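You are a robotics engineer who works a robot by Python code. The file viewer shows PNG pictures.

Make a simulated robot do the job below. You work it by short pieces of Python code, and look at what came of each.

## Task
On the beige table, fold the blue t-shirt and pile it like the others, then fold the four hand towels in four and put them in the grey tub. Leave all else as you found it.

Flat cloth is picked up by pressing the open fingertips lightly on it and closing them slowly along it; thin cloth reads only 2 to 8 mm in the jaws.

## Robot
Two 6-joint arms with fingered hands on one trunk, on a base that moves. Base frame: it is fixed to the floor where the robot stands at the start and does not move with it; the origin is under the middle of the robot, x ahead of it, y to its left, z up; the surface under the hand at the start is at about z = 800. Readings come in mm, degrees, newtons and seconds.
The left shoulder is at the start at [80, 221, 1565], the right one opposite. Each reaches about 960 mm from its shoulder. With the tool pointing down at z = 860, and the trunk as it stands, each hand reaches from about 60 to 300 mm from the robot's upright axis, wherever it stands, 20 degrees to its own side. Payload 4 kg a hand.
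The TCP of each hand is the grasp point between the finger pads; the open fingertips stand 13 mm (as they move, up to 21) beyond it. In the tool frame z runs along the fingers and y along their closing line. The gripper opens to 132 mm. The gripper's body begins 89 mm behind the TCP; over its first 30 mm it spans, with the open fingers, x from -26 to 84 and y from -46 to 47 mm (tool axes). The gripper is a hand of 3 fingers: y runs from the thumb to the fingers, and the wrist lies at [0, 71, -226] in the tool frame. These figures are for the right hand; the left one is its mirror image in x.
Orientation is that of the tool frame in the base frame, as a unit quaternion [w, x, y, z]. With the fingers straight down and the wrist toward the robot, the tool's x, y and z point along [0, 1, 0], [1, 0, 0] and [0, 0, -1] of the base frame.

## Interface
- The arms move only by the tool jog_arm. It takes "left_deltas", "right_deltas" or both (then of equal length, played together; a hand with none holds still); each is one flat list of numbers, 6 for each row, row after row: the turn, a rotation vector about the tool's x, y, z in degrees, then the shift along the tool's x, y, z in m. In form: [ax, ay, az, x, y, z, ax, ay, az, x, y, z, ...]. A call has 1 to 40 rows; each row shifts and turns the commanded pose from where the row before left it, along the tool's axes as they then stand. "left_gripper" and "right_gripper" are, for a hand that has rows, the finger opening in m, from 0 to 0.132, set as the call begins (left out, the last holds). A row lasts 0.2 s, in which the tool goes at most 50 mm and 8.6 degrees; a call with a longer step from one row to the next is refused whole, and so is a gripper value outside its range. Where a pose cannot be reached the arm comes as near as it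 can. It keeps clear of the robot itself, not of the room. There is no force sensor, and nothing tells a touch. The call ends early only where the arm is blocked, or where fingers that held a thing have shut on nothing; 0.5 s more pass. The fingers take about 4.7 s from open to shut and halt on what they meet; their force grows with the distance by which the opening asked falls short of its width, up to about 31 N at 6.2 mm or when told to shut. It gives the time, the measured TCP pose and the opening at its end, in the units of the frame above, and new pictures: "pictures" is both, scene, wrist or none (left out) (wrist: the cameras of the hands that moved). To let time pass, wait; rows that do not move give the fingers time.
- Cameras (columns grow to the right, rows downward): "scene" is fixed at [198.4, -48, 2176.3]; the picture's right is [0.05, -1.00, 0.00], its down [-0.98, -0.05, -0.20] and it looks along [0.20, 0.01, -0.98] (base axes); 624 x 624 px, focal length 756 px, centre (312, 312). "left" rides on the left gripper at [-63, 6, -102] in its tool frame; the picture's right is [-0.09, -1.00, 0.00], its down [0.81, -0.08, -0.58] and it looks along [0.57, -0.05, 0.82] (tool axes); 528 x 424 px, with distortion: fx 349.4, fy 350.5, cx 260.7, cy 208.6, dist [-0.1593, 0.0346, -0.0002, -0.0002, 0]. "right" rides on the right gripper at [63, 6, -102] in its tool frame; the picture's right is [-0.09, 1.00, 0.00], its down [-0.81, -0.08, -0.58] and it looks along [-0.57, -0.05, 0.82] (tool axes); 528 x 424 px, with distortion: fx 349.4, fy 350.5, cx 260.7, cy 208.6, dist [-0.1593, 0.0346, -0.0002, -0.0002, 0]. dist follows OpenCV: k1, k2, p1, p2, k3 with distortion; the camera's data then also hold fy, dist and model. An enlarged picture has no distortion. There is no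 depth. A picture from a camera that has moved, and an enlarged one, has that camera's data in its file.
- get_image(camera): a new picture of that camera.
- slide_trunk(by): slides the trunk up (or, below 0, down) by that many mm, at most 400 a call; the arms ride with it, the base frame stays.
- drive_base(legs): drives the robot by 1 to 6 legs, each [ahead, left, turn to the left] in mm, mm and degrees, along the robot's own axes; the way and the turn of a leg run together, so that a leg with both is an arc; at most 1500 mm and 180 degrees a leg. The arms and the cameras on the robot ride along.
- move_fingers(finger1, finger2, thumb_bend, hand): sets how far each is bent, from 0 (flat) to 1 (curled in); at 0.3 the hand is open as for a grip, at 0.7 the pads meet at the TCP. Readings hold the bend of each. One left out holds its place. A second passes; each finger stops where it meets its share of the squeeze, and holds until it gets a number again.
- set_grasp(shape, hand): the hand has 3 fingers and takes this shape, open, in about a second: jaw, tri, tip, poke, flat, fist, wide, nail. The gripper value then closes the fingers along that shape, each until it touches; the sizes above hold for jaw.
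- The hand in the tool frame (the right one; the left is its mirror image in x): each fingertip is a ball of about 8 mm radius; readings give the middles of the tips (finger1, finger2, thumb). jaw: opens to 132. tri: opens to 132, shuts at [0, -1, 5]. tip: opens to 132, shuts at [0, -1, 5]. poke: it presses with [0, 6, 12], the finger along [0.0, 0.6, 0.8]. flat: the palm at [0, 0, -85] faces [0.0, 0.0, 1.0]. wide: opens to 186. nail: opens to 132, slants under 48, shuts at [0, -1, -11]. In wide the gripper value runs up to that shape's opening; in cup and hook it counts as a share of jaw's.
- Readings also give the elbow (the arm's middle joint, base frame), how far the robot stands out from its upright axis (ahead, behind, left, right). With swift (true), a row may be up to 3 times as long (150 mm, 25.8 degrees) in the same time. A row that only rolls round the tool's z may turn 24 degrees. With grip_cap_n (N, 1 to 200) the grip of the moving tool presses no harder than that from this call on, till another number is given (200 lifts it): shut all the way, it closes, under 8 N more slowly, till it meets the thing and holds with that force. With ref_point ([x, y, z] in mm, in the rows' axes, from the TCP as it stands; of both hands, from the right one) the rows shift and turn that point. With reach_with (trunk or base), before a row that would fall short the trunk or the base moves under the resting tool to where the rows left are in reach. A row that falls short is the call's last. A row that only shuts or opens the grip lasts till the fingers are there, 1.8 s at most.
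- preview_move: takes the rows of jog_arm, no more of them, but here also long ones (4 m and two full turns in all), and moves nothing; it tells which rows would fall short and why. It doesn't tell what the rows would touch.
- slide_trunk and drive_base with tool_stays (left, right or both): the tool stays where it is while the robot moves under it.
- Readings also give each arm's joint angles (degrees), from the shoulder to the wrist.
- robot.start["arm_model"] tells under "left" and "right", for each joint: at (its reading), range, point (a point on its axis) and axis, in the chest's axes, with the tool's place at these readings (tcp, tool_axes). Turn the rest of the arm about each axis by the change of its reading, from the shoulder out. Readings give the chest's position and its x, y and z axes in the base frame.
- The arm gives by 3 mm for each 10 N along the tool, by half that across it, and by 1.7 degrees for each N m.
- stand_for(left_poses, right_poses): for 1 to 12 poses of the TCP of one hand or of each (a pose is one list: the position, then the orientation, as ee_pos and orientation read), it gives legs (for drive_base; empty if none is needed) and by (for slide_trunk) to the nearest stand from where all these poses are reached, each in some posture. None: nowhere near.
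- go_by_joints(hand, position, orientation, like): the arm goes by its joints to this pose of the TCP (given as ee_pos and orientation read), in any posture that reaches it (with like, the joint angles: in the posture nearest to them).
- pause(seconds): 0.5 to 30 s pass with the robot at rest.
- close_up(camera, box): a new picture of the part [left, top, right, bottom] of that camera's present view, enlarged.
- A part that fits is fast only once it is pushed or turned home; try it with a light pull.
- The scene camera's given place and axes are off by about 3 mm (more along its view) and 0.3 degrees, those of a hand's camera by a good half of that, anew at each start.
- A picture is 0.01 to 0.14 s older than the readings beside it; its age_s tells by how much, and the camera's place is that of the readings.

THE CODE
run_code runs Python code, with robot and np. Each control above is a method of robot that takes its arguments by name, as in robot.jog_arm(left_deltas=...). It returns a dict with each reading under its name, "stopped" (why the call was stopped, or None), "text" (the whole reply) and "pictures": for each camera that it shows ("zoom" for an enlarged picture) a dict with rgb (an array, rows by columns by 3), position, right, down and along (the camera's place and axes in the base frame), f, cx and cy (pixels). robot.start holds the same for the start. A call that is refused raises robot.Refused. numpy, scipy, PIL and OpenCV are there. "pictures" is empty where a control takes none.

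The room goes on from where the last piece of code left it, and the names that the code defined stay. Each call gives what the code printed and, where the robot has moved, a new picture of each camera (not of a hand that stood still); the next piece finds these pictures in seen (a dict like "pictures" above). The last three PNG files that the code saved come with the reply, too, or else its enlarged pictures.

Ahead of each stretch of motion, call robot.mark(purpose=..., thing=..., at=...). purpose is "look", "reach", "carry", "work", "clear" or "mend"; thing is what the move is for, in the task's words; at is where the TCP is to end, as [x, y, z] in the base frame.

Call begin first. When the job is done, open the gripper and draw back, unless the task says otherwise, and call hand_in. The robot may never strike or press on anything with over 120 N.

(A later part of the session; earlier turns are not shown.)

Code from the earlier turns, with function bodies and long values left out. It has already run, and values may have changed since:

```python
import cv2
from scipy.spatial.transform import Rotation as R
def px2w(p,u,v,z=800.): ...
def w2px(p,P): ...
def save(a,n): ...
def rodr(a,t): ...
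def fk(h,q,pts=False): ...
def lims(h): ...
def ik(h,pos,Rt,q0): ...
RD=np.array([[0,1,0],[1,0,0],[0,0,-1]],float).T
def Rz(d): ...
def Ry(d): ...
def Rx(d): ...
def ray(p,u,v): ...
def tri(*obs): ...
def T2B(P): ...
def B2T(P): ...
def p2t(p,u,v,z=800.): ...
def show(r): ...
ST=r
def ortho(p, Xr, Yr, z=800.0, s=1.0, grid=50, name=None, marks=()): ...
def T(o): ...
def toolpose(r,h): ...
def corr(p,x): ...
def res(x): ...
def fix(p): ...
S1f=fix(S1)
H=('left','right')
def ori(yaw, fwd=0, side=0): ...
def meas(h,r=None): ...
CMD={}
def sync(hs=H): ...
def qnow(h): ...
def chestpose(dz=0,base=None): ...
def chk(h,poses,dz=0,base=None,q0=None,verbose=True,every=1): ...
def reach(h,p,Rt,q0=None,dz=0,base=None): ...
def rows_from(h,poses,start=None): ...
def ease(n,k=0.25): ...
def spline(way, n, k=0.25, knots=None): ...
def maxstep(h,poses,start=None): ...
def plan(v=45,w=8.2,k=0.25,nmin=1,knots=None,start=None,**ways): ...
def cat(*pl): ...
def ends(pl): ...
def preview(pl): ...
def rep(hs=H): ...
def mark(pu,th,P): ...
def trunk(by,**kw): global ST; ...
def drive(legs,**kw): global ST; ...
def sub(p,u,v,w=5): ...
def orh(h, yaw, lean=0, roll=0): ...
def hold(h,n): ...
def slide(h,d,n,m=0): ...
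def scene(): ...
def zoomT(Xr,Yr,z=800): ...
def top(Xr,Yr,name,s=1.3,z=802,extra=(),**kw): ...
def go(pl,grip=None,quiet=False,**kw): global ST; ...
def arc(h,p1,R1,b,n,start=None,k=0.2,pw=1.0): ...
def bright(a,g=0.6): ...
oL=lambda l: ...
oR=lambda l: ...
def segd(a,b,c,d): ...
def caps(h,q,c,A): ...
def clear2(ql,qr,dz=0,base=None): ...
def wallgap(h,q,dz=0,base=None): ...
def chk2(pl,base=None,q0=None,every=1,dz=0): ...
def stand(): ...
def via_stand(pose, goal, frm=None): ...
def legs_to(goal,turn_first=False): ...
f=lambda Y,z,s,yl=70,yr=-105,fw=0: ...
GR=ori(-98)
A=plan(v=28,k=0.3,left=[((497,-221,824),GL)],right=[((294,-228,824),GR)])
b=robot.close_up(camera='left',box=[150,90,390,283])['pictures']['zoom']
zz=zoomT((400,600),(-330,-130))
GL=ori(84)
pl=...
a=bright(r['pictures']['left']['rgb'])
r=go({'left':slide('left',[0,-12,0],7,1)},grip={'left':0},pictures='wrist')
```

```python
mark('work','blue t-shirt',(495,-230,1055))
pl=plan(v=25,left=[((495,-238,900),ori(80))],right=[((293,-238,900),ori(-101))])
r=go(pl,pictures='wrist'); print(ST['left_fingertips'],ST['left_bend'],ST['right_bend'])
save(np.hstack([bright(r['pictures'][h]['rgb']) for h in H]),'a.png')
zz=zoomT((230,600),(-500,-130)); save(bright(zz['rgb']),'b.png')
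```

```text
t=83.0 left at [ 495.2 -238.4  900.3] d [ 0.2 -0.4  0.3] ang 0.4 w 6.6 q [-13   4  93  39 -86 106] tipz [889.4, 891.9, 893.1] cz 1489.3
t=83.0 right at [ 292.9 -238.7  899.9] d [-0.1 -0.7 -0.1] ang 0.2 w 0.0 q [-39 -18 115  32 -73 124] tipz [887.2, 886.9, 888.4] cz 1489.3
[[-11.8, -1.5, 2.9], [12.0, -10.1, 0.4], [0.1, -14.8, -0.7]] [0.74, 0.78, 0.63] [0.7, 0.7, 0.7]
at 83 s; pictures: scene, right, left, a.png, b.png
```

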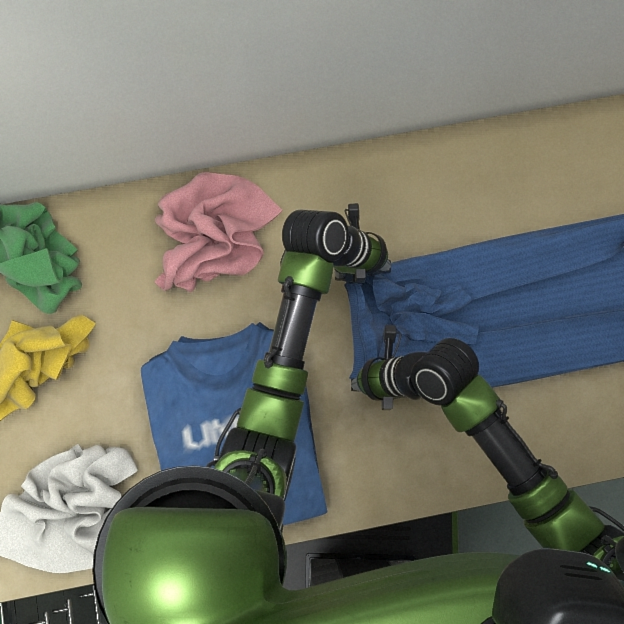

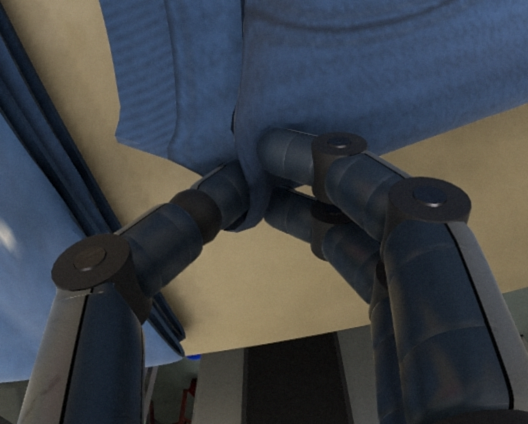

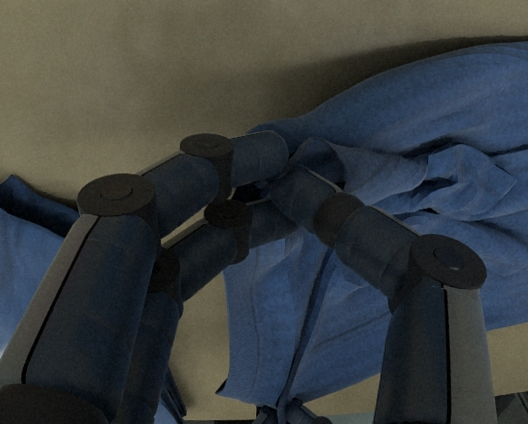

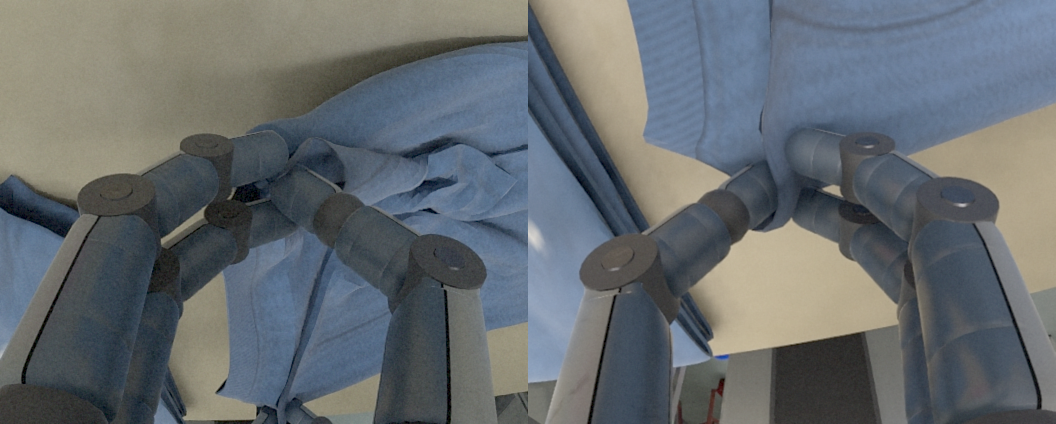

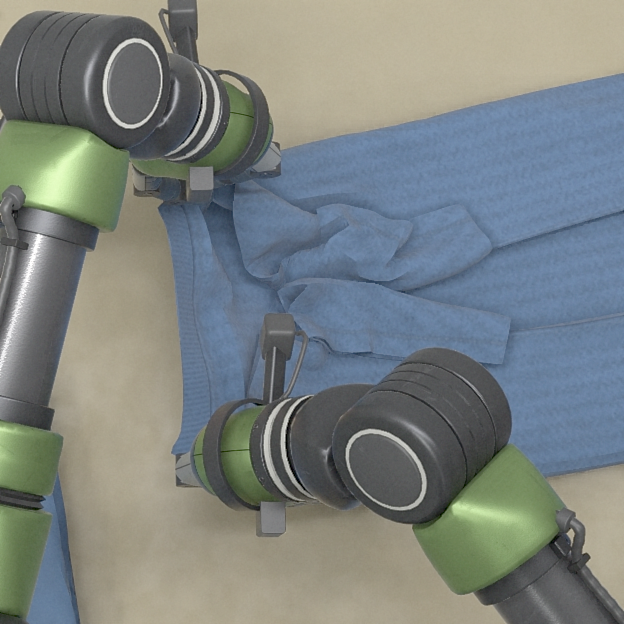

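```python
pl=plan(v=30,left=[((495,-228,1060),ori(82))],right=[((293,-228,1060),ori(-110))])
preview(pl)
r=go(pl,pictures='wrist'); print(ST['left_bend'],ST['right_bend'])
top((150,650),(-850,-100),'a.png',s=1.4);
```

```text
7 rows: every row is in reach
left fingertips at the last pose, as now bent (base frame): [[546.0, -107.0, 1057.0], [523.0, -117.0, 1060.0], [536.0, -120.0, 1060.0]]
right fingertips at the last pose, as now bent (base frame): [[349.0, -163.0, 1055.0], [325.0, -159.0, 1055.0], [339.0, -145.0, 1056.0]]
t=85.1 left at [ 494.4 -228.4 1060.2] d [-0.6 -0.4  0.2] ang 0.2 w 6.6 q [ -12   10  114   40 -106  124] tipz [1049.3, 1051.8, 1052.9] cz 1489.3
t=85.1 right at [ 292.8 -228.7 1059.7] d [-0.2 -0.7 -0.3] ang 0.3 w 0.0 q [-42 -11 138  24 -93 149] tipz [1047.1, 1046.7, 1048.2] cz 1489.3
[0.74, 0.78, 0.63] [0.7, 0.7, 0.7]
at 85 s; pictures: scene, right, left, a.png
```

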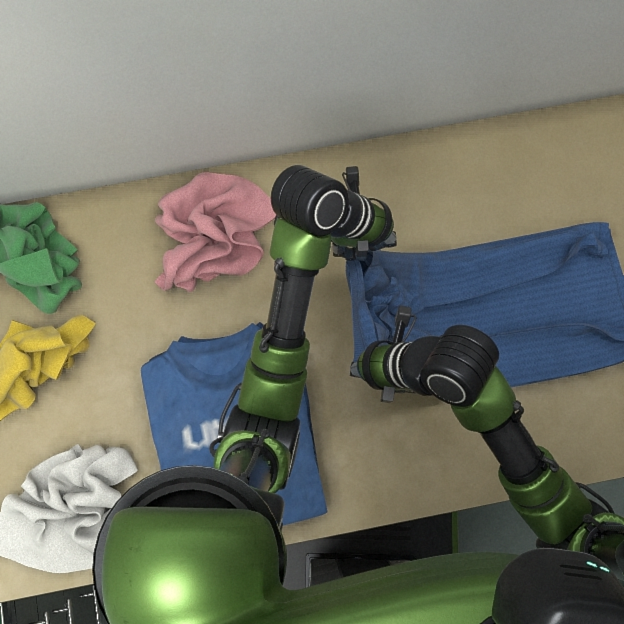

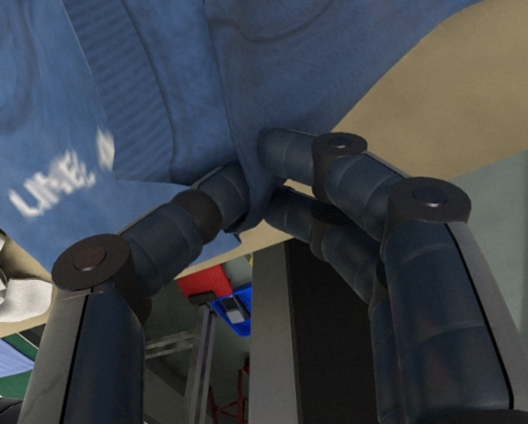

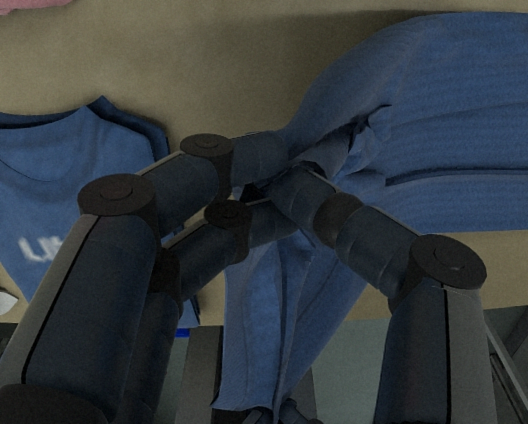

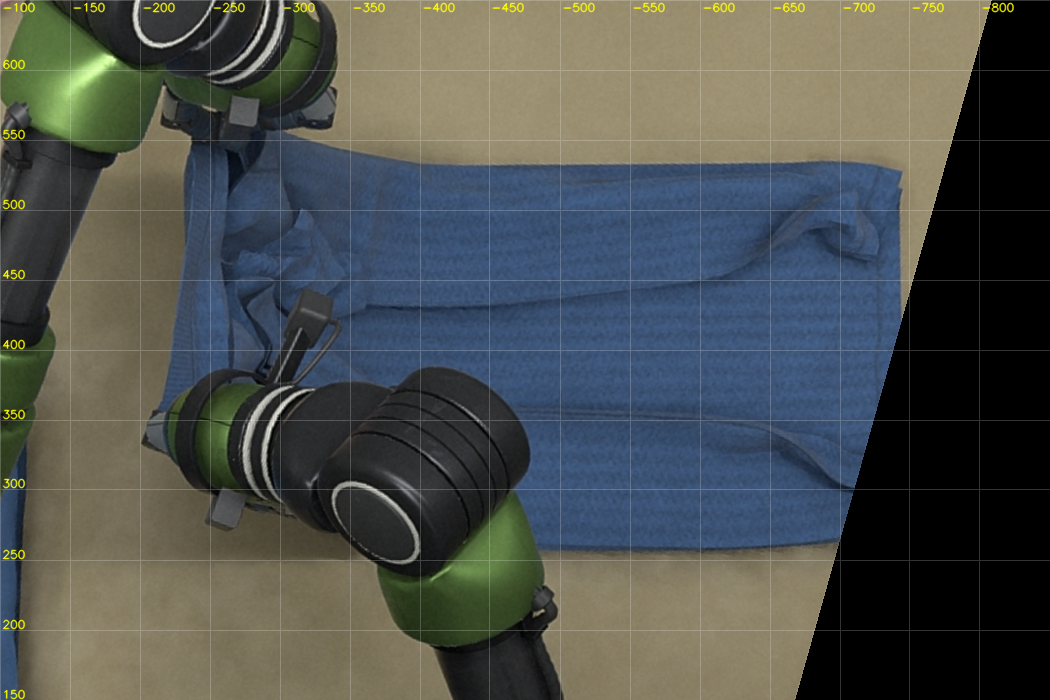

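```python
mark('work','blue t-shirt',(497,-690,850))
drive(legs_to((8,-485,stand()[2])))
pl=plan(v=30,knots=[0,1,2,3],left=[((497,-590,995),ori(80,0,10)),((497,-655,915),ori(75,2,22)),((497,-686,852),ori(72,4,28))],right=[((295,-590,995),ori(-110,0,10)),((295,-655,915),ori(-108,0,22)),((295,-686,852),ori(-105,0,30))])
pv=preview(pl)
if 'every row is in reach' in pv['text']:
    r=go(pl,pictures='wrist'); print(ST['left_bend'],ST['right_bend'])
    top((150,650),(-850,-300),'a.png',s=1.6)
```

```text
t 88.1 stopped None
left [ 497.6 -522.8 1060.4] w 6.6 q [-11.7, 9.7, 0.0, 114.5, 40.2, -106.5, 123.7]
right [ 295.9 -523.1 1059. ] w 0.0 q [-42.2, -11.2, 0.0, 137.4, 24.3, -93.0, 148.6]
base [   8.3 -488. ] 1.4 chest z 1489.3
13 rows: every row is in reach
left fingertips at the last pose, as now bent (base frame): [[655.0, -550.0, 848.0], [631.0, -558.0, 848.0], [642.0, -562.0, 846.0]]
right fingertips at the last pose, as now bent (base frame): [[458.0, -602.0, 843.0], [434.0, -601.0, 847.0], [447.0, -588.0, 854.0]]
t=91.5 left at [ 496.4 -685.1  852.3] d [-0.6  0.9  0.3] ang 0.3 w 6.6 q [-38  36  38  13 -72 121] tipz [840.1, 840.2, 838.2] cz 1489.3
t=91.5 right at [ 293.8 -685.6  852. ] d [-1.2  0.4  0. ] ang 0.2 w 0.0 q [  18  -15   94   65 -104   80] tipz [835.3, 838.7, 844.5] cz 1489.3
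[0.74, 0.78, 0.63] [0.71, 0.71, 0.71]
at 92 s; pictures: scene, right, left, a.png
```

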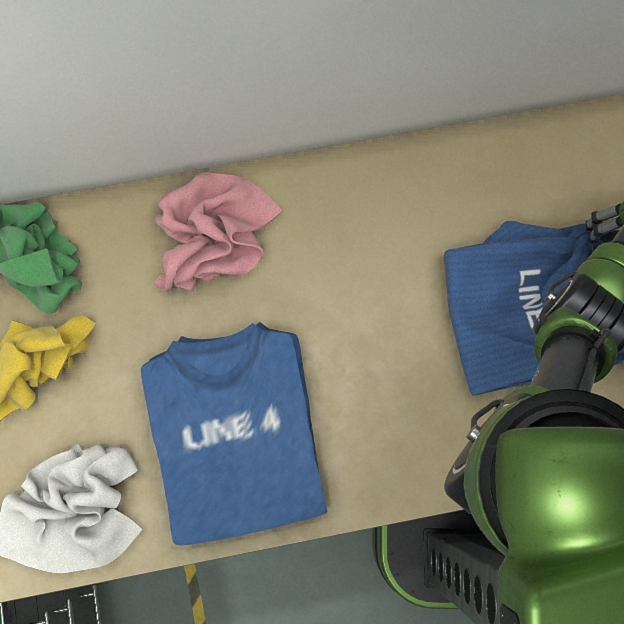

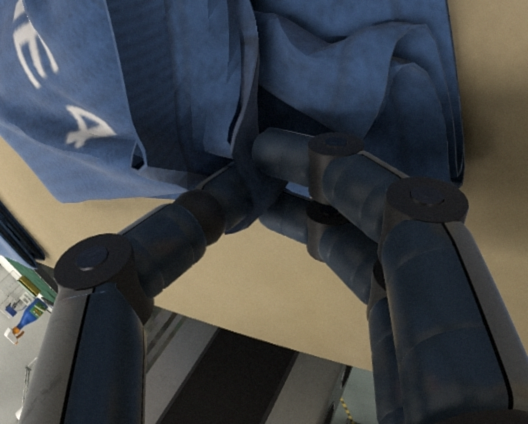

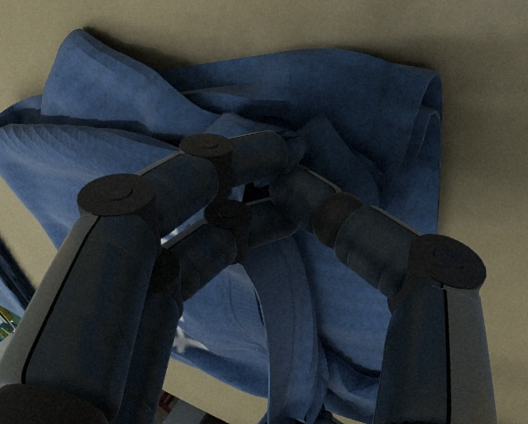

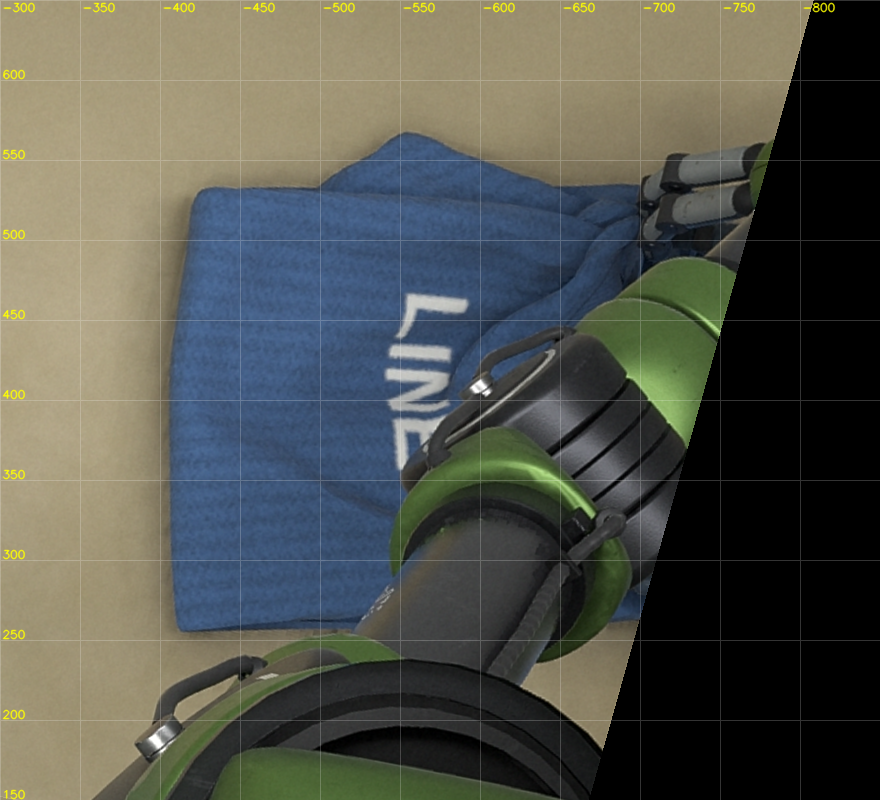

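```python
b=robot.close_up(camera='left',box=[0,0,330,265])['pictures']['zoom']
save(cv2.resize(bright(b['rgb'],0.5),None,fx=1.8,fy=1.8,interpolation=cv2.INTER_CUBIC),'a.png')
zz=zoomT((420,600),(-720,-400)); save(cv2.resize(bright(zz['rgb']),None,fx=1.5,fy=1.5,interpolation=cv2.INTER_CUBIC),'b.png')
print(T(tri((seen['left'],76,29),(scene(),*w2px(S1f,T2B([567,-555,802]))))))
```

```text
(array([ 564.6, -552.9,  808.3]), [0.7, 0.7])
at 92 s; pictures: a.png, b.png
```

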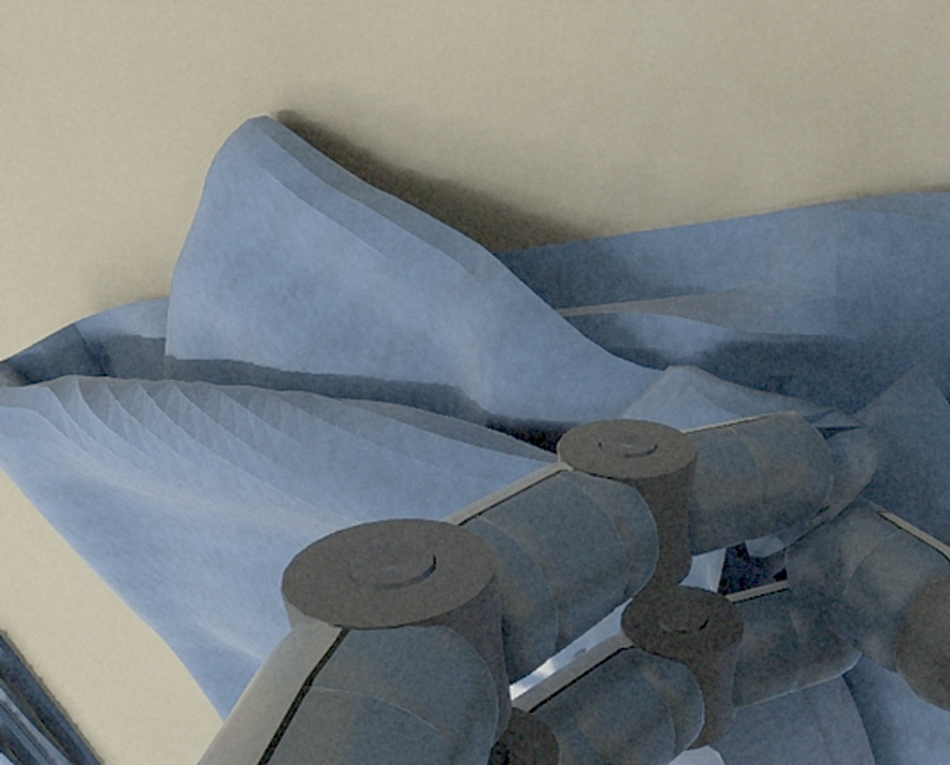

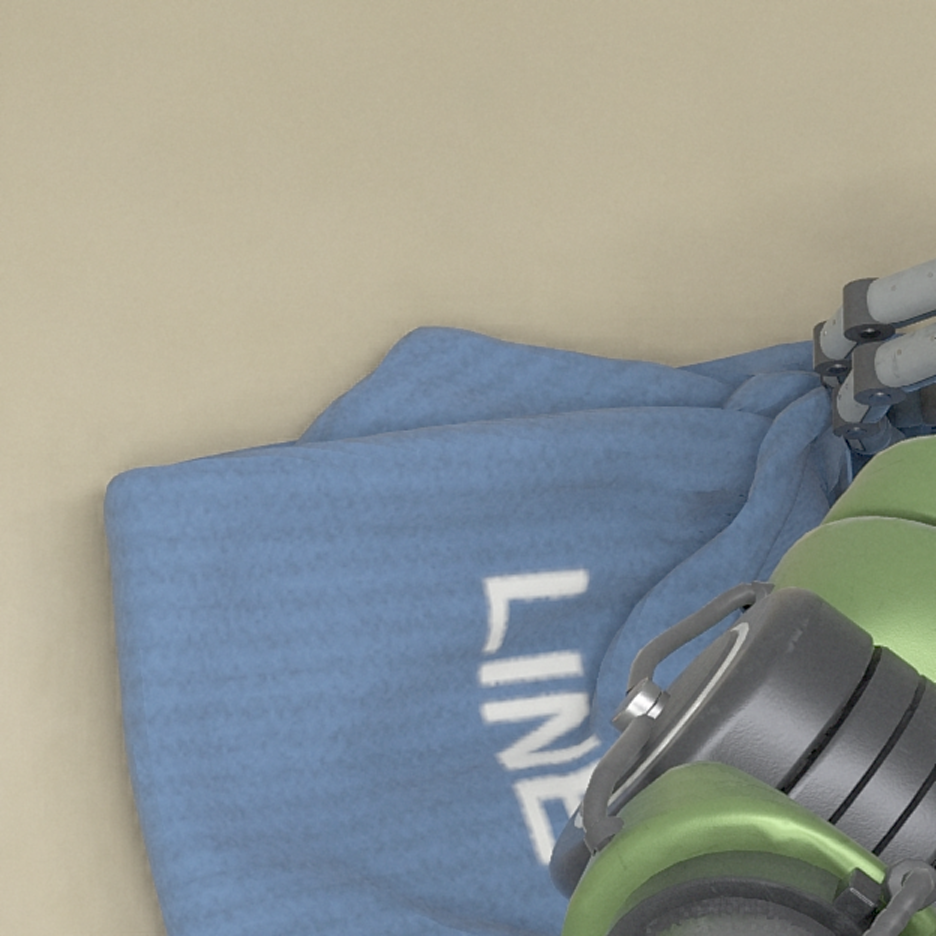

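```python
A=plan(v=10,left=[((497,-692,842),ori(72,4,28))],right=[((294,-696,843),ori(-105,0,30))])
r=go(A,quiet=True)
B={h:hold(h,3) for h in H}
C=plan(v=25,k=0.1,knots=[0,1,3],left=[((497,-718,856),ori(70,6,22)),((500,-690,950),ori(45,15,0))],right=[((293,-724,857),ori(-105,0,24)),((280,-700,950),ori(-100,0,0))])
pl=cat(B,C); pv=preview(pl)
mark('clear','blue t-shirt',(500,-690,950))
r=go(pl,grip={'left':44,'right':44},pictures='wrist')
top((150,650),(-850,-300),'a.png',s=1.6)
Gp=(0,-150,-45,1490)
fp=lambda z,s,Y=-425:{'left':[((505,Y,z),ori(-90,0,-s))],'right':[((285,Y+10,z),ori(-90,0,-s))]}
S3={'left':np.array([0,10,90,-20,-90,-40.]),'right':np.array([0,10,90,20,-90,40.])}
for Gp in ((0,-150,-45,1490),(0,-110,-45,1490),(-40,-120,-40,1490)):
    print(Gp); chk2(cat(fp(900,25),fp(818,25),fp(1000,40),fp(1190,55)),base=Gp,q0={'left':S3['right'],'right':S3['right']})
```

```text
12 rows: every row is in reach
left fingertips at the last pose, as now bent (base frame): [[657.0, -561.0, 949.0], [632.0, -555.0, 946.0], [640.0, -564.0, 948.0]]
right fingertips at the last pose, as now bent (base frame): [[448.0, -620.0, 946.0], [424.0, -620.0, 946.0], [435.0, -607.0, 948.0]]
t=97.0 left at [ 499.1 -689.2  950. ] d [-0.9  0.8  0. ] ang 0.3 w 44.5 q [-33  18  84  30 -92  89] tipz [945.0, 941.3, 932.1] cz 1489.3
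t=97.0 right at [ 279.9 -699.4  950.8] d [-0.1  0.6  0.8] ang 0.4 w 44.9 q [   0  -23  127   41 -102   98] tipz [938.3, 937.4, 938.7] cz 1489.3
(0, -150, -45, 1490)
0 [505, -425, 900] e0 [-5, 11, 86, -10, -108, -43] wall210 | [285, -415, 900] e0 [-42, 1, 99, 15, -100, 90] wall410 gap 45
1 [505, -425, 818] e0 [-5, 12, 70, -10, -94, -40] wall210 | [285, -415, 818] e0 [-42, 1, 84, 15, -87, 86] wall410 gap 45
2 [505, -425, 1000] e0 [1, 6, 106, 0, -113, -46] wall210 | [285, -415, 1000] e0 [-51, 3, 110, 0, -113, 96] wall410 gap 45
3 [505, -425, 1190] e53 [7, 6, 127, 16, -115, -42] wall225 | [285, -415, 1190] e104 [-59, 4, 123, -25, -115, 89] wall418 gap 48
(0, -110, -45, 1490)
0 [505, -425, 900] e0 [-8, 16, 79, -9, -107, -39] wall210 | [285, -415, 900] e0 [-36, 1, 98, 15, -101, 84] wall410 gap 45
1 [505, -425, 818] e0 [-8, 18, 63, -9, -93, -37] wall210 | [285, -415, 818] e0 [-36, 2, 83, 15, -88, 80] wall410 gap 45
2 [505, -425, 1000] e0 [-3, 10, 101, 0, -111, -42] wall210 | [285, -415, 1000] e0 [-45, 3, 110, 0, -113, 90] wall410 gap 45
3 [505, -425, 1190] e46 [3, 11, 122, 14, -115, -39] wall220 | [285, -415, 1190] e97 [-53, 3, 125, -24, -115, 84] wall419 gap 52
(-40, -120, -40, 1490)
0 [505, -425, 900] e0 [-9, 22, 70, -10, -104, -43] wall210 | [285, -415, 900] e0 [-34, 4, 95, 15, -100, 87] wall410 gap 45
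1 [505, -425, 818] e0 [-9, 26, 51, -10, -88, -40] wall210 | [285, -415, 818] e0 [-34, 5, 80, 15, -87, 83] wall410 gap 45
2 [505, -425, 1000] e0 [-4, 16, 93, 0, -109, -46] wall210 | [285, -415, 1000] e0 [-42, 6, 107, 0, -113, 92] wall410 gap 43
3 [505, -425, 1190] e40 [1, 18, 113, 15, -115, -43] wall216 | [285, -415, 1190] e97 [-50, 7, 120, -24, -115, 86] wall414 gap 51
at 97 s; pictures: scene, right, left, a.png
```

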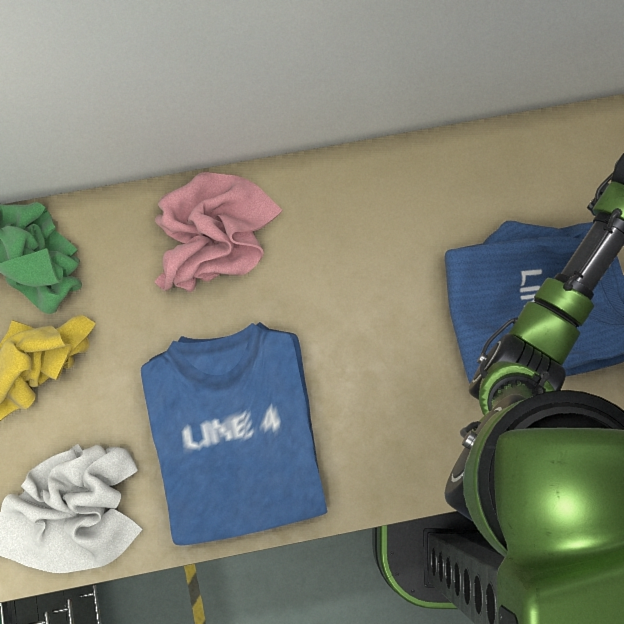

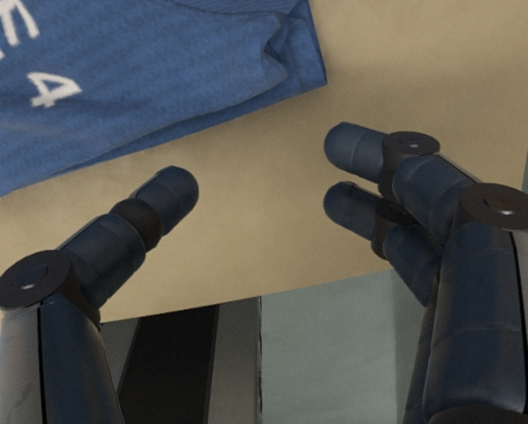

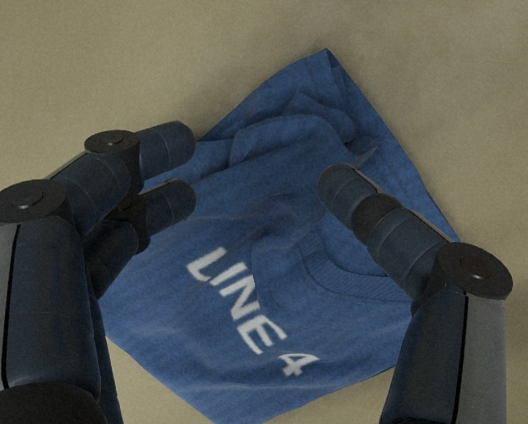

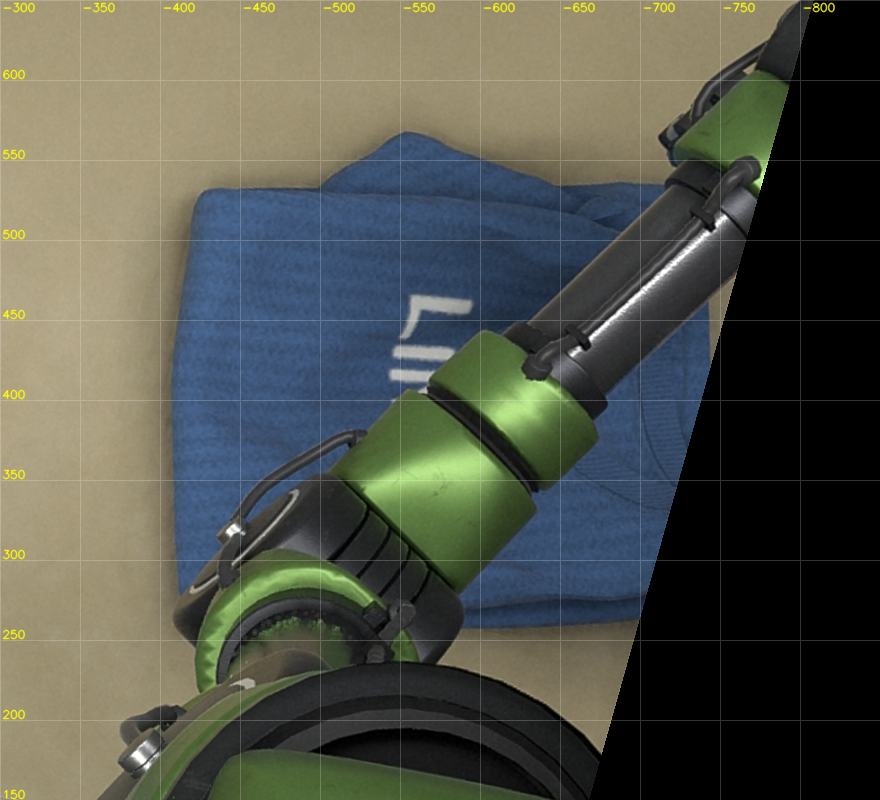

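```python
b=robot.close_up(camera='left',box=[60,40,528,424])['pictures']['zoom']
o=ortho([scene(),seen['left'],b],(220,600),(-800,-380),z=812,s=2.3); save(bright(o),'a.png')
fp=lambda z,s,Y=-425,fw=0:{'left':[((505,Y,z),ori(-90,fw,-s))],'right':[((285,Y+10,z),ori(-90,fw,-s))]}
for Gp in ((0,-90,-50,1580),):
    print(Gp); chk2(cat(fp(900,25),fp(818,25),fp(1000,40),fp(1100,45),fp(1170,50)),base=Gp,q0={'left':S3['right'],'right':S3['right']})
fl=lambda X,z,fw:{'left':[((X,132,z),ori(0,fw))],'right':[((X,-88,z),ori(0,fw))]}
for Gl in ((-180,22,0,1580),(-100,22,0,1580)):
    print(Gl); chk2(cat(fl(480,1190,55),fl(480,1190,45),fl(300,1020,45),fl(125,850,30)),base=Gl,q0={'left':S3['right'],'right':S3['right']})
```

```text
(0, -90, -50, 1580)
0 [505, -425, 900] e0 [-3, 18, 62, -9, -91, -36] wall210 | [285, -415, 900] e0 [-37, 6, 77, 15, -87, 76] wall410 gap 45
1 [505, -425, 818] e0 [-3, 28, 29, -9, -70, -32] wall210 | [285, -415, 818] e0 [-37, 12, 55, 16, -71, 72] wall410 gap 45
2 [505, -425, 1000] e0 [1, 8, 89, 0, -97, -41] wall210 | [285, -415, 1000] e0 [-46, 3, 94, 0, -98, 86] wall410 gap 45
3 [505, -425, 1100] e0 [3, 8, 105, 4, -109, -42] wall210 | [285, -415, 1100] e0 [-48, 6, 107, -5, -113, 86] wall410 gap 45
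4 [505, -425, 1170] e1 [5, 9, 113, 8, -115, -41] wall210 | [285, -415, 1170] e30 [-51, 6, 113, -13, -115, 85] wall412 gap 48
(-180, 22, 0, 1580)
0 [480, 132, 1190] e0 [-14, 16, 106, -4, -107, 13] wall275 | [480, -88, 1190] e0 [-14, 16, 106, -4, -107, 13] wall275 gap 44
1 [480, 132, 1190] e11 [-13, 21, 100, -1, -115, 13] wall272 | [480, -88, 1190] e11 [-13, 21, 100, -1, -115, 13] wall272 gap 43
2 [300, 132, 1020] e0 [-21, -11, 111, -2, -96, 21] wall455 | [300, -88, 1020] e0 [-21, -11, 111, -2, -96, 21] wall455 gap 44
3 [125, 132, 850] e0 [-33, -23, 95, 6, -81, 31] wall630 | [125, -88, 850] e0 [-33, -23, 95, 6, -81, 32] wall630 gap 44
(-100, 22, 0, 1580)
0 [480, 132, 1190] e0 [-17, 5, 120, -5, -111, 15] wall275 | [480, -88, 1190] e0 [-17, 5, 120, -5, -111, 15] wall275 gap 44
1 [480, 132, 1190] e28 [-16, 8, 116, -2, -115, 15] wall271 | [480, -88, 1190] e28 [-16, 8, 116, -2, -115, 15] wall271 gap 45
2 [300, 132, 1020] e0 [-28, -22, 120, -2, -94, 27] wall455 | [300, -88, 1020] e0 [-28, -22, 120, -2, -94, 28] wall455 gap 44
3 [125, 132, 850] e0 [-50, -31, 100, 8, -76, 47] wall630 | [125, -88, 850] e0 [-50, -31, 100, 8, -76, 48] wall630 gap 44
at 97 s; pictures: a.png
```

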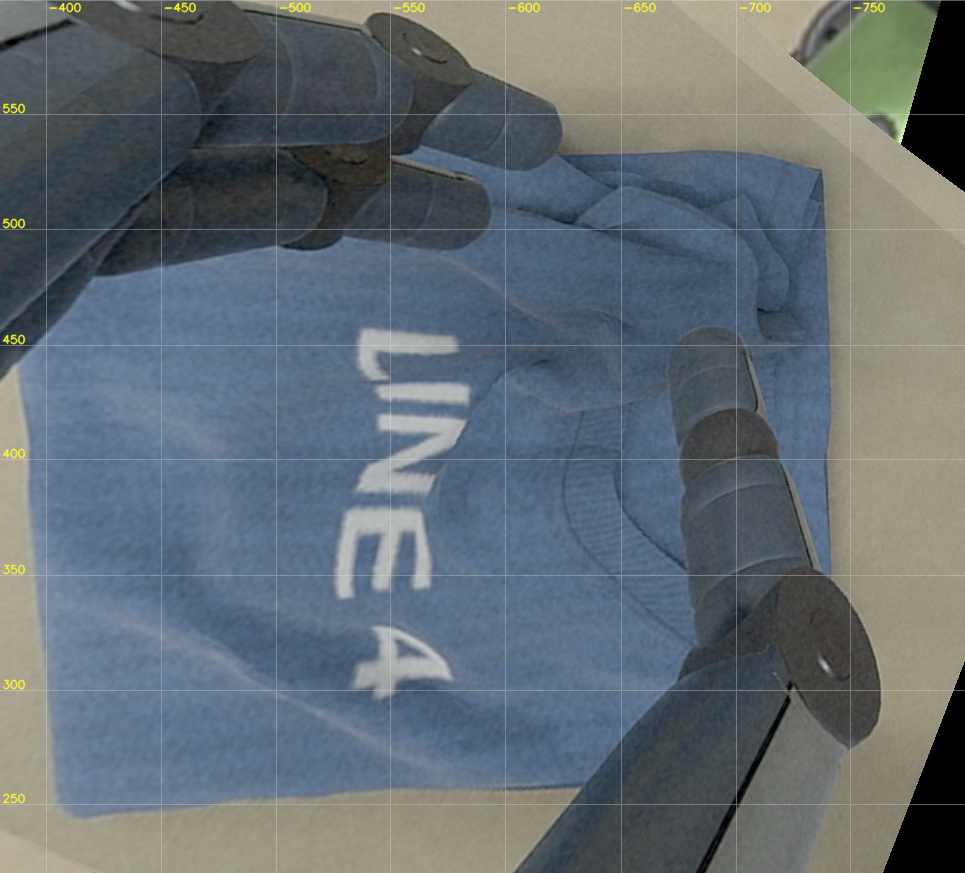

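```python
Gp=(-30,-130,-40,1489.3); Gl=(-170,22,0,1584)
def tcp_from_tip(tip,Rt,yy,zz=4.5): return np.asarray(tip,float)-Rt@np.array([0,yy,zz])
RP=ori(-90,0,-20)
def pinch_pose(X,Yf,w,zt=808.5,Rt=RP):
    # fingers' centre at (X,Yf); thumb ball centre at height zt
    a=8+w/2; p=tcp_from_tip([X,Yf,0],Rt,a); p[2]=tcp_from_tip([0,0,zt],Rt,-a)[2]; return p,Rt
print(pinch_pose(510,-459,52)[0],pinch_pose(510,-459,10)[0])
q3={'left':S3['right'],'right':S3['right']}
chk2({'left':[pinch_pose(508,-459,52),((508,-470,960),ori(-90,0,-35)),((515,-490,1105),ori(-80,12,-48))],'right':[pinch_pose(280,-450,52),((280,-462,960),ori(-90,0,-35)),((292,-530,1105),ori(-80,12,-48))]},base=Gp,q0=q3)
Gp2=Gp[:3]+(1584,)
eL=via_stand(((460,136,1205),ori(0,58)),Gl,Gp2); eR=via_stand(((460,-92,1205),ori(0,58)),Gl,Gp2); print(eL[0],eR[0])
chk2({'left':[((515,-490,1200),ori(-80,12,-48)),eL],'right':[((292,-530,1200),ori(-80,12,-48)),eR]},base=Gp2,q0=q3)
```

```text
[ 510.         -425.51136025  824.35730167] [ 510.         -445.24490528  817.17487866]
0 [508, -426, 824] e0 [-10, 26, 52, -13, -93, -39] wall207 | [280, -417, 824] e0 [-32, 3, 84, 20, -90, 81] wall415 gap 52
1 [508, -470, 960] e0 [-9, 21, 81, -3, -105, -42] wall207 | [280, -462, 960] e0 [-34, 3, 105, 5, -108, 86] wall415 gap 52
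2 [515, -490, 1105] e0 [-9, 20, 102, 2, -113, -34] wall230 | [292, -530, 1105] e24 [-31, 5, 121, -9, -115, 70] wall421 gap 54
[ 525.88578667 -447.62712759 1205.        ] [ 379.33021166 -622.28526062 1205.        ]
0 [515, -490, 1200] e0 [-9, 20, 102, 2, -113, -34] wall230 | [292, -530, 1200] e24 [-31, 5, 121, -9, -115, 70] wall421 gap 54
1 [526, -448, 1205] e0 [-15, 11, 113, -5, -107, 13] wall229 | [379, -622, 1205] e0 [-15, 11, 113, -5, -107, 13] wall376 gap 52
at 97 s; pictures: none, as the robot has not moved
```

```python
mark('reach','blue t-shirt',pinch_pose(508,-459,52)[0])
drive(legs_to(Gp))
print([np.round(R.from_matrix(CMD[h][1]@RD.T).as_euler('ZYX',degrees=True)) for h in H])
up=lambda ps,d:(ps[0]+np.array(d,float),ps[1])
pL=pinch_pose(508,-459,52); pR=pinch_pose(280,-450,52)
pl=plan(knots=[0,1,2],left=[((450,-470,935),ori(-35,15,-18)),up(pL,[0,8,45])],right=[((200,-430,920),ori(-108,0,-12)),up(pR,[0,8,45])])
pv=preview(pl); chk2(pl,every=3)
if 'every row is in reach' in pv['text']:
    r=go(pl,grip={'left':52,'right':52},pictures='wrist')
    top((150,650),(-850,-300),'a.png',s=1.6)
```

```text
t 99.6 stopped None
left [ 305.9 -541.3  949.2] w 44.5 q [-32.7, 18.5, 0.0, 83.8, 29.5, -92.0, 89.5]
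right [ 106.4 -447.7  950. ] w 44.9 q [0.1, -23.1, 0.0, 127.4, 40.9, -101.9, 97.8]
base [ -31.5 -134.1] -26.3 chest z 1489.3
[array([ 18., -11., -11.]), array([-128.,    0.,    0.])]
16 rows: every row is in reach
left fingertips at the last pose, as now bent (base frame): [[587.0, -317.0, 875.0], [610.0, -311.0, 875.0], [585.0, -258.0, 855.0]]
right fingertips at the last pose, as now bent (base frame): [[387.0, -356.0, 876.0], [363.0, -361.0, 876.0], [361.0, -302.0, 856.0]]
0 [316, -537, 949] e0 [-31, 19, 83, 30, -94, 86] wall385 | [112, -447, 949] e0 [-2, -22, 126, 40, -102, 98] wall600 gap 64
3 [378, -509, 946] e0 [-24, 20, 82, 26, -105, 61] wall327 | [147, -441, 940] e0 [-11, -18, 122, 36, -100, 98] wall559 gap 79
6 [436, -479, 938] e0 [-18, 20, 80, 16, -113, 31] wall278 | [187, -433, 925] e0 [-20, -12, 116, 31, -99, 96] wall514 gap 92
9 [473, -453, 924] e0 [-14, 21, 76, 4, -115, 0] wall242 | [225, -424, 908] e0 [-26, -7, 108, 26, -98, 93] wall473 gap 81
12 [500, -430, 893] e0 [-10, 22, 70, -7, -109, -27] wall214 | [260, -415, 885] e0 [-31, -1, 99, 22, -98, 89] wall436 gap 63
15 [508, -418, 869] e0 [-9, 23, 65, -13, -103, -42] wall207 | [280, -409, 869] e0 [-34, 3, 92, 20, -96, 86] wall415 gap 52
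t=104.1 left at [ 508.8 -415.2  869.1] d [ 0.8  2.3 -0.3] ang 0.3 w 51.9 q [  -9   22   67  -13 -103  -42] tipz [867.8, 868.1, 845.5] cz 1489.3
t=104.1 right at [ 280.8 -406.5  870.3] d [0.8 2.  0.9] ang 0.2 w 51.9 q [-34   2  93  20 -96  86] tipz [869.6, 869.7, 847.2] cz 1489.3
at 104 s; pictures: scene, right, left, a.png
```

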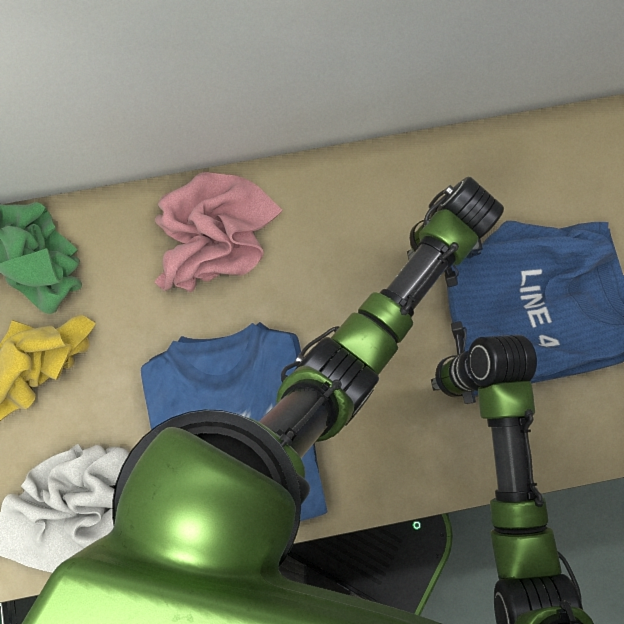

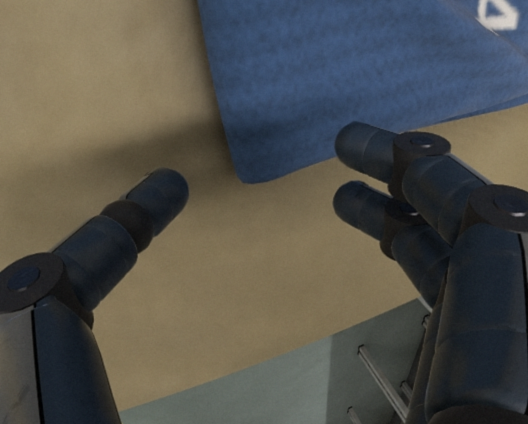

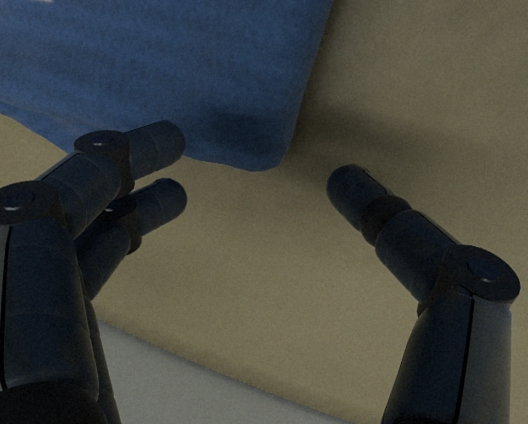

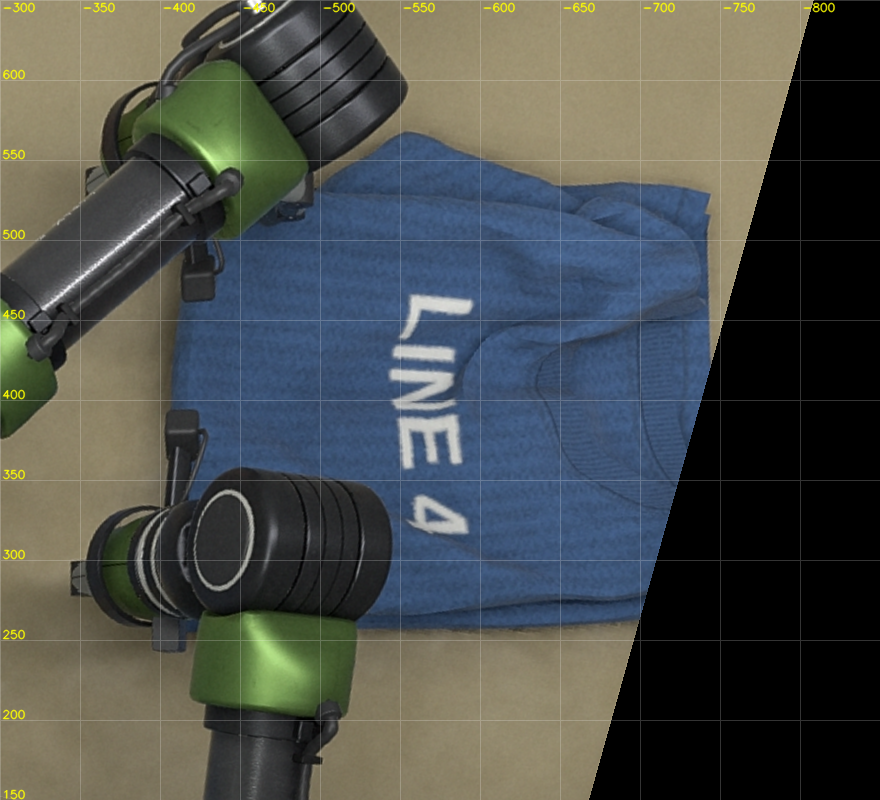

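```python
print(T(tri((seen['right'],246,183),(S1f,*w2px(S1f,T2B([257,-412,802]))))),T(tri((seen['left'],279,168),(S1f,*w2px(S1f,T2B([531,-423,802]))))))
sync()
pL=pinch_pose(506,-460,52,807.5); pR=pinch_pose(281,-451,52,807.5)
pl=plan(v=14,left=[up(pL,[0,0,8]),pL],right=[up(pR,[0,0,8]),pR])
r=go(pl,pictures='wrist'); a=np.hstack([bright(r['pictures'][h]['rgb']) for h in H])
ws=list(np.linspace(52,10,9)[1:])+[10,10]
mark('work','blue t-shirt',pinch_pose(506,-460,10)[0])
r=go({'left':[pinch_pose(506,-460,w,807.5) for w in ws],'right':[pinch_pose(281,-451,w,807.5) for w in ws]},grip={'left':0,'right':0},pictures='wrist')
save(np.vstack([a,np.hstack([bright(r['pictures'][h]['rgb']) for h in H])]),'a.png')
for h in H: print(ST[h+'_fingertips'],ST[h+'_bend'])
```

```text
(array([ 256.1, -410.8,  822.6]), [3.4, 3.4]) (array([ 526. , -419.6,  822.1]), [1.4, 1.4])
t=105.8 left at [ 505.8 -426.4  825.6] d [-0.2  0.1  2.2] ang 0.4 w 51.5 q [-10  25  54 -13 -94 -39] tipz [824.1, 824.7, 802.5] cz 1489.5
t=105.8 right at [ 279.9 -416.5  825.3] d [-1.1  1.   1.9] ang 0.2 w 51.5 q [-32   3  84  20 -90  82] tipz [824.4, 824.6, 803.2] cz 1489.5
t=108.6 left at [ 506.2 -447.1  819. ] d [ 0.2 -0.8  2.8] ang 0.5 w 6.2 q [-12  29  46 -12 -90 -37] tipz [811.1, 807.8, 802.0] cz 1489.3
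t=108.6 right at [ 281.7 -437.4  819. ] d [ 0.7 -0.1  2.8] ang 0.2 w 12.5 q [-29   4  82  20 -90  79] tipz [810.5, 810.4, 806.9] cz 1489.3
[[-12.2, 14.7, 5.3], [12.3, 9.8, 7.1], [-0.1, -14.6, 4.2]] [0.66, 0.69, 0.67]
[[11.9, 10.2, 4.3], [-12.6, 9.1, 4.0], [0.9, -10.8, 0.4]] [0.7, 0.7, 0.66]
at 109 s; pictures: scene, right, left, a.png
```

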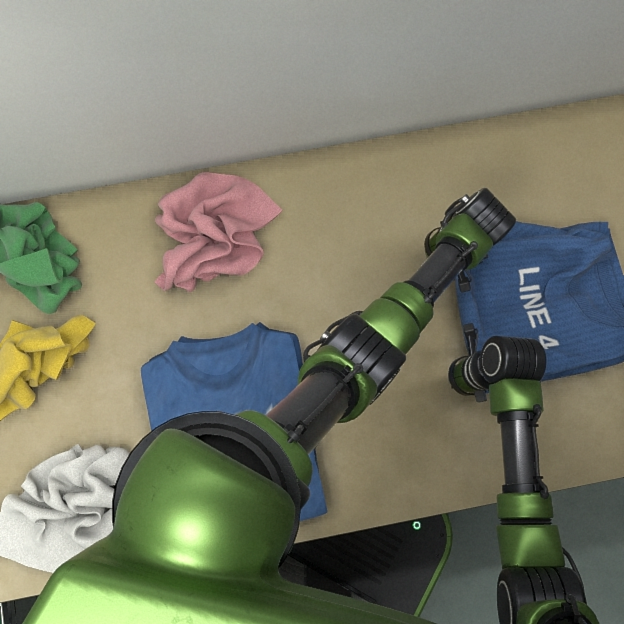

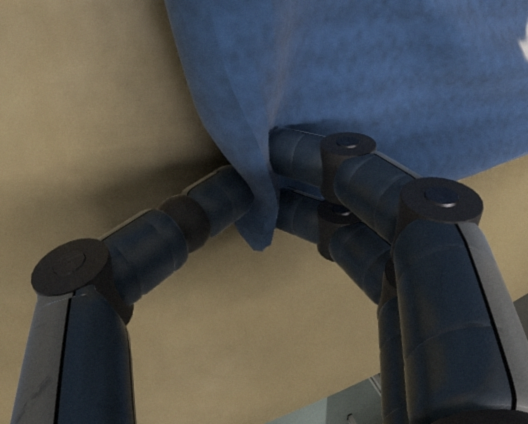

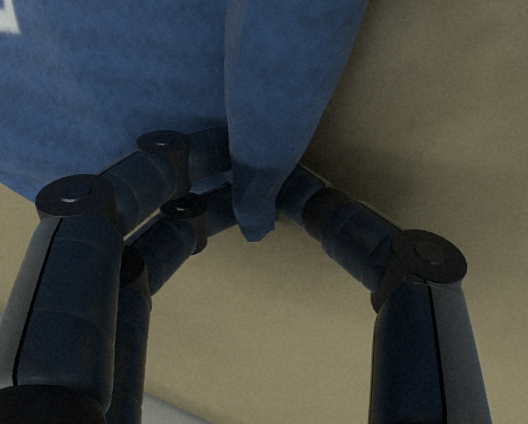

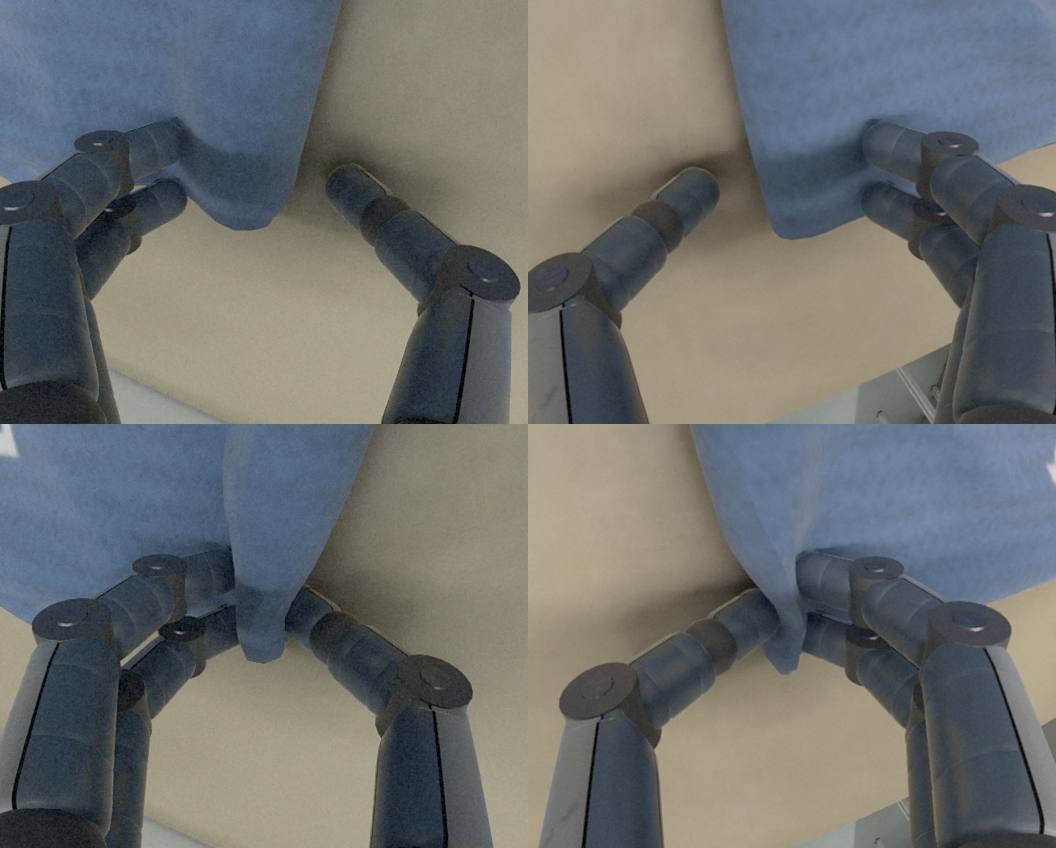

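```python
mark('carry','blue t-shirt',(460,134,1205))
trunk(95)
s=stand()
eL=via_stand(((455,134,1208),ori(0,58)),Gl[:3]+(s[3],)); eR=via_stand(((455,-90,1208),ori(0,58)),Gl[:3]+(s[3],))
pl=plan(v=28,knots=[0,1.2,2.3,3.4],left=[((508,-475,1050),ori(-90,0,-37)),((514,-478,1165),ori(-72,22,-48)),eL],right=[((283,-482,1050),ori(-90,0,-37)),((305,-558,1165),ori(-66,30,-48)),eR])
pv=preview(pl); chk2(pl,every=3); print([round(np.linalg.norm(a[0]-b[0])) for a,b in zip(pl['left'],pl['right'])])
if 'every row is in reach' in pv['text']:
    r=go(pl,pictures='wrist')
    for h in H: print(ST[h+'_bend'])
```

```text
None
t=110.6 left at [ 506.  -446.9  910.7] d [0. 0. 0.] ang 0.0 w 6.2 q [-12  29  46 -12 -90 -37] tipz [901.8, 899.7, 896.1] cz 1584.1
t=110.6 right at [ 281.1 -437.1  910.6] d [0. 0. 0.] ang 0.0 w 12.5 q [-29   3  82  20 -89  79] tipz [902.7, 901.4, 897.7] cz 1584.1
20 rows: every row is in reach
left fingertips at the last pose, as now bent (base frame): [[613.0, -327.0, 1216.0], [623.0, -305.0, 1212.0], [607.0, -310.0, 1198.0]]
right fingertips at the last pose, as now bent (base frame): [[522.0, -505.0, 1214.0], [511.0, -526.0, 1213.0], [504.0, -509.0, 1199.0]]
0 [506, -449, 919] e0 [-12, 29, 47, -12, -91, -37] wall210 | [281, -439, 919] e0 [-30, 4, 83, 19, -90, 79] wall414 gap 49
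3 [506, -463, 972] e0 [-11, 24, 63, -8, -97, -40] wall209 | [281, -452, 972] e0 [-31, 3, 92, 13, -97, 83] wall414 gap 49
6 [508, -474, 1040] e0 [-9, 21, 78, -3, -102, -42] wall207 | [283, -478, 1040] e0 [-32, 3, 102, 4, -106, 84] wall412 gap 49
9 [510, -477, 1109] e0 [-9, 17, 93, -1, -105, -36] wall229 | [289, -515, 1109] e0 [-31, 1, 113, -3, -108, 73] wall423 gap 54
12 [514, -478, 1165] e0 [-10, 14, 104, -2, -105, -30] wall241 | [305, -558, 1165] e0 [-27, 0, 120, -7, -104, 59] wall430 gap 62
15 [517, -467, 1195] e0 [-13, 12, 111, -3, -107, -7] wall238 | [335, -591, 1195] e0 [-20, 5, 120, -6, -108, 34] wall420 gap 50
18 [519, -449, 1207] e0 [-15, 11, 114, -5, -108, 10] wall236 | [370, -614, 1207] e0 [-16, 10, 116, -5, -108, 16] wall385 gap 47
19 [519, -445, 1208] e0 [-15, 10, 115, -5, -108, 13] wall236 | [376, -617, 1208] e0 [-16, 10, 115, -5, -108, 14] wall379 gap 48
[225, 225, 225, 225, 225, 225, 225, 225, 225, 224, 224, 224, 224, 223, 222, 221, 221, 222, 223, 224]
t=115.9 left at [ 519.6 -446.4 1208.3] d [ 0.2 -1.   0.3] ang 0.2 w 6.6 q [ -16   10  115   -5 -108   13] tipz [1207.6, 1203.6, 1192.2] cz 1584.1
t=115.9 right at [ 375.1 -617.2 1207.9] d [-0.5 -0.1 -0.1] ang 0.4 w 12.1 q [ -16   10  115   -5 -108   14] tipz [1206.2, 1204.8, 1191.8] cz 1584.1
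[0.67, 0.7, 0.68]
[0.7, 0.7, 0.66]
at 116 s; pictures: scene, right, left
```

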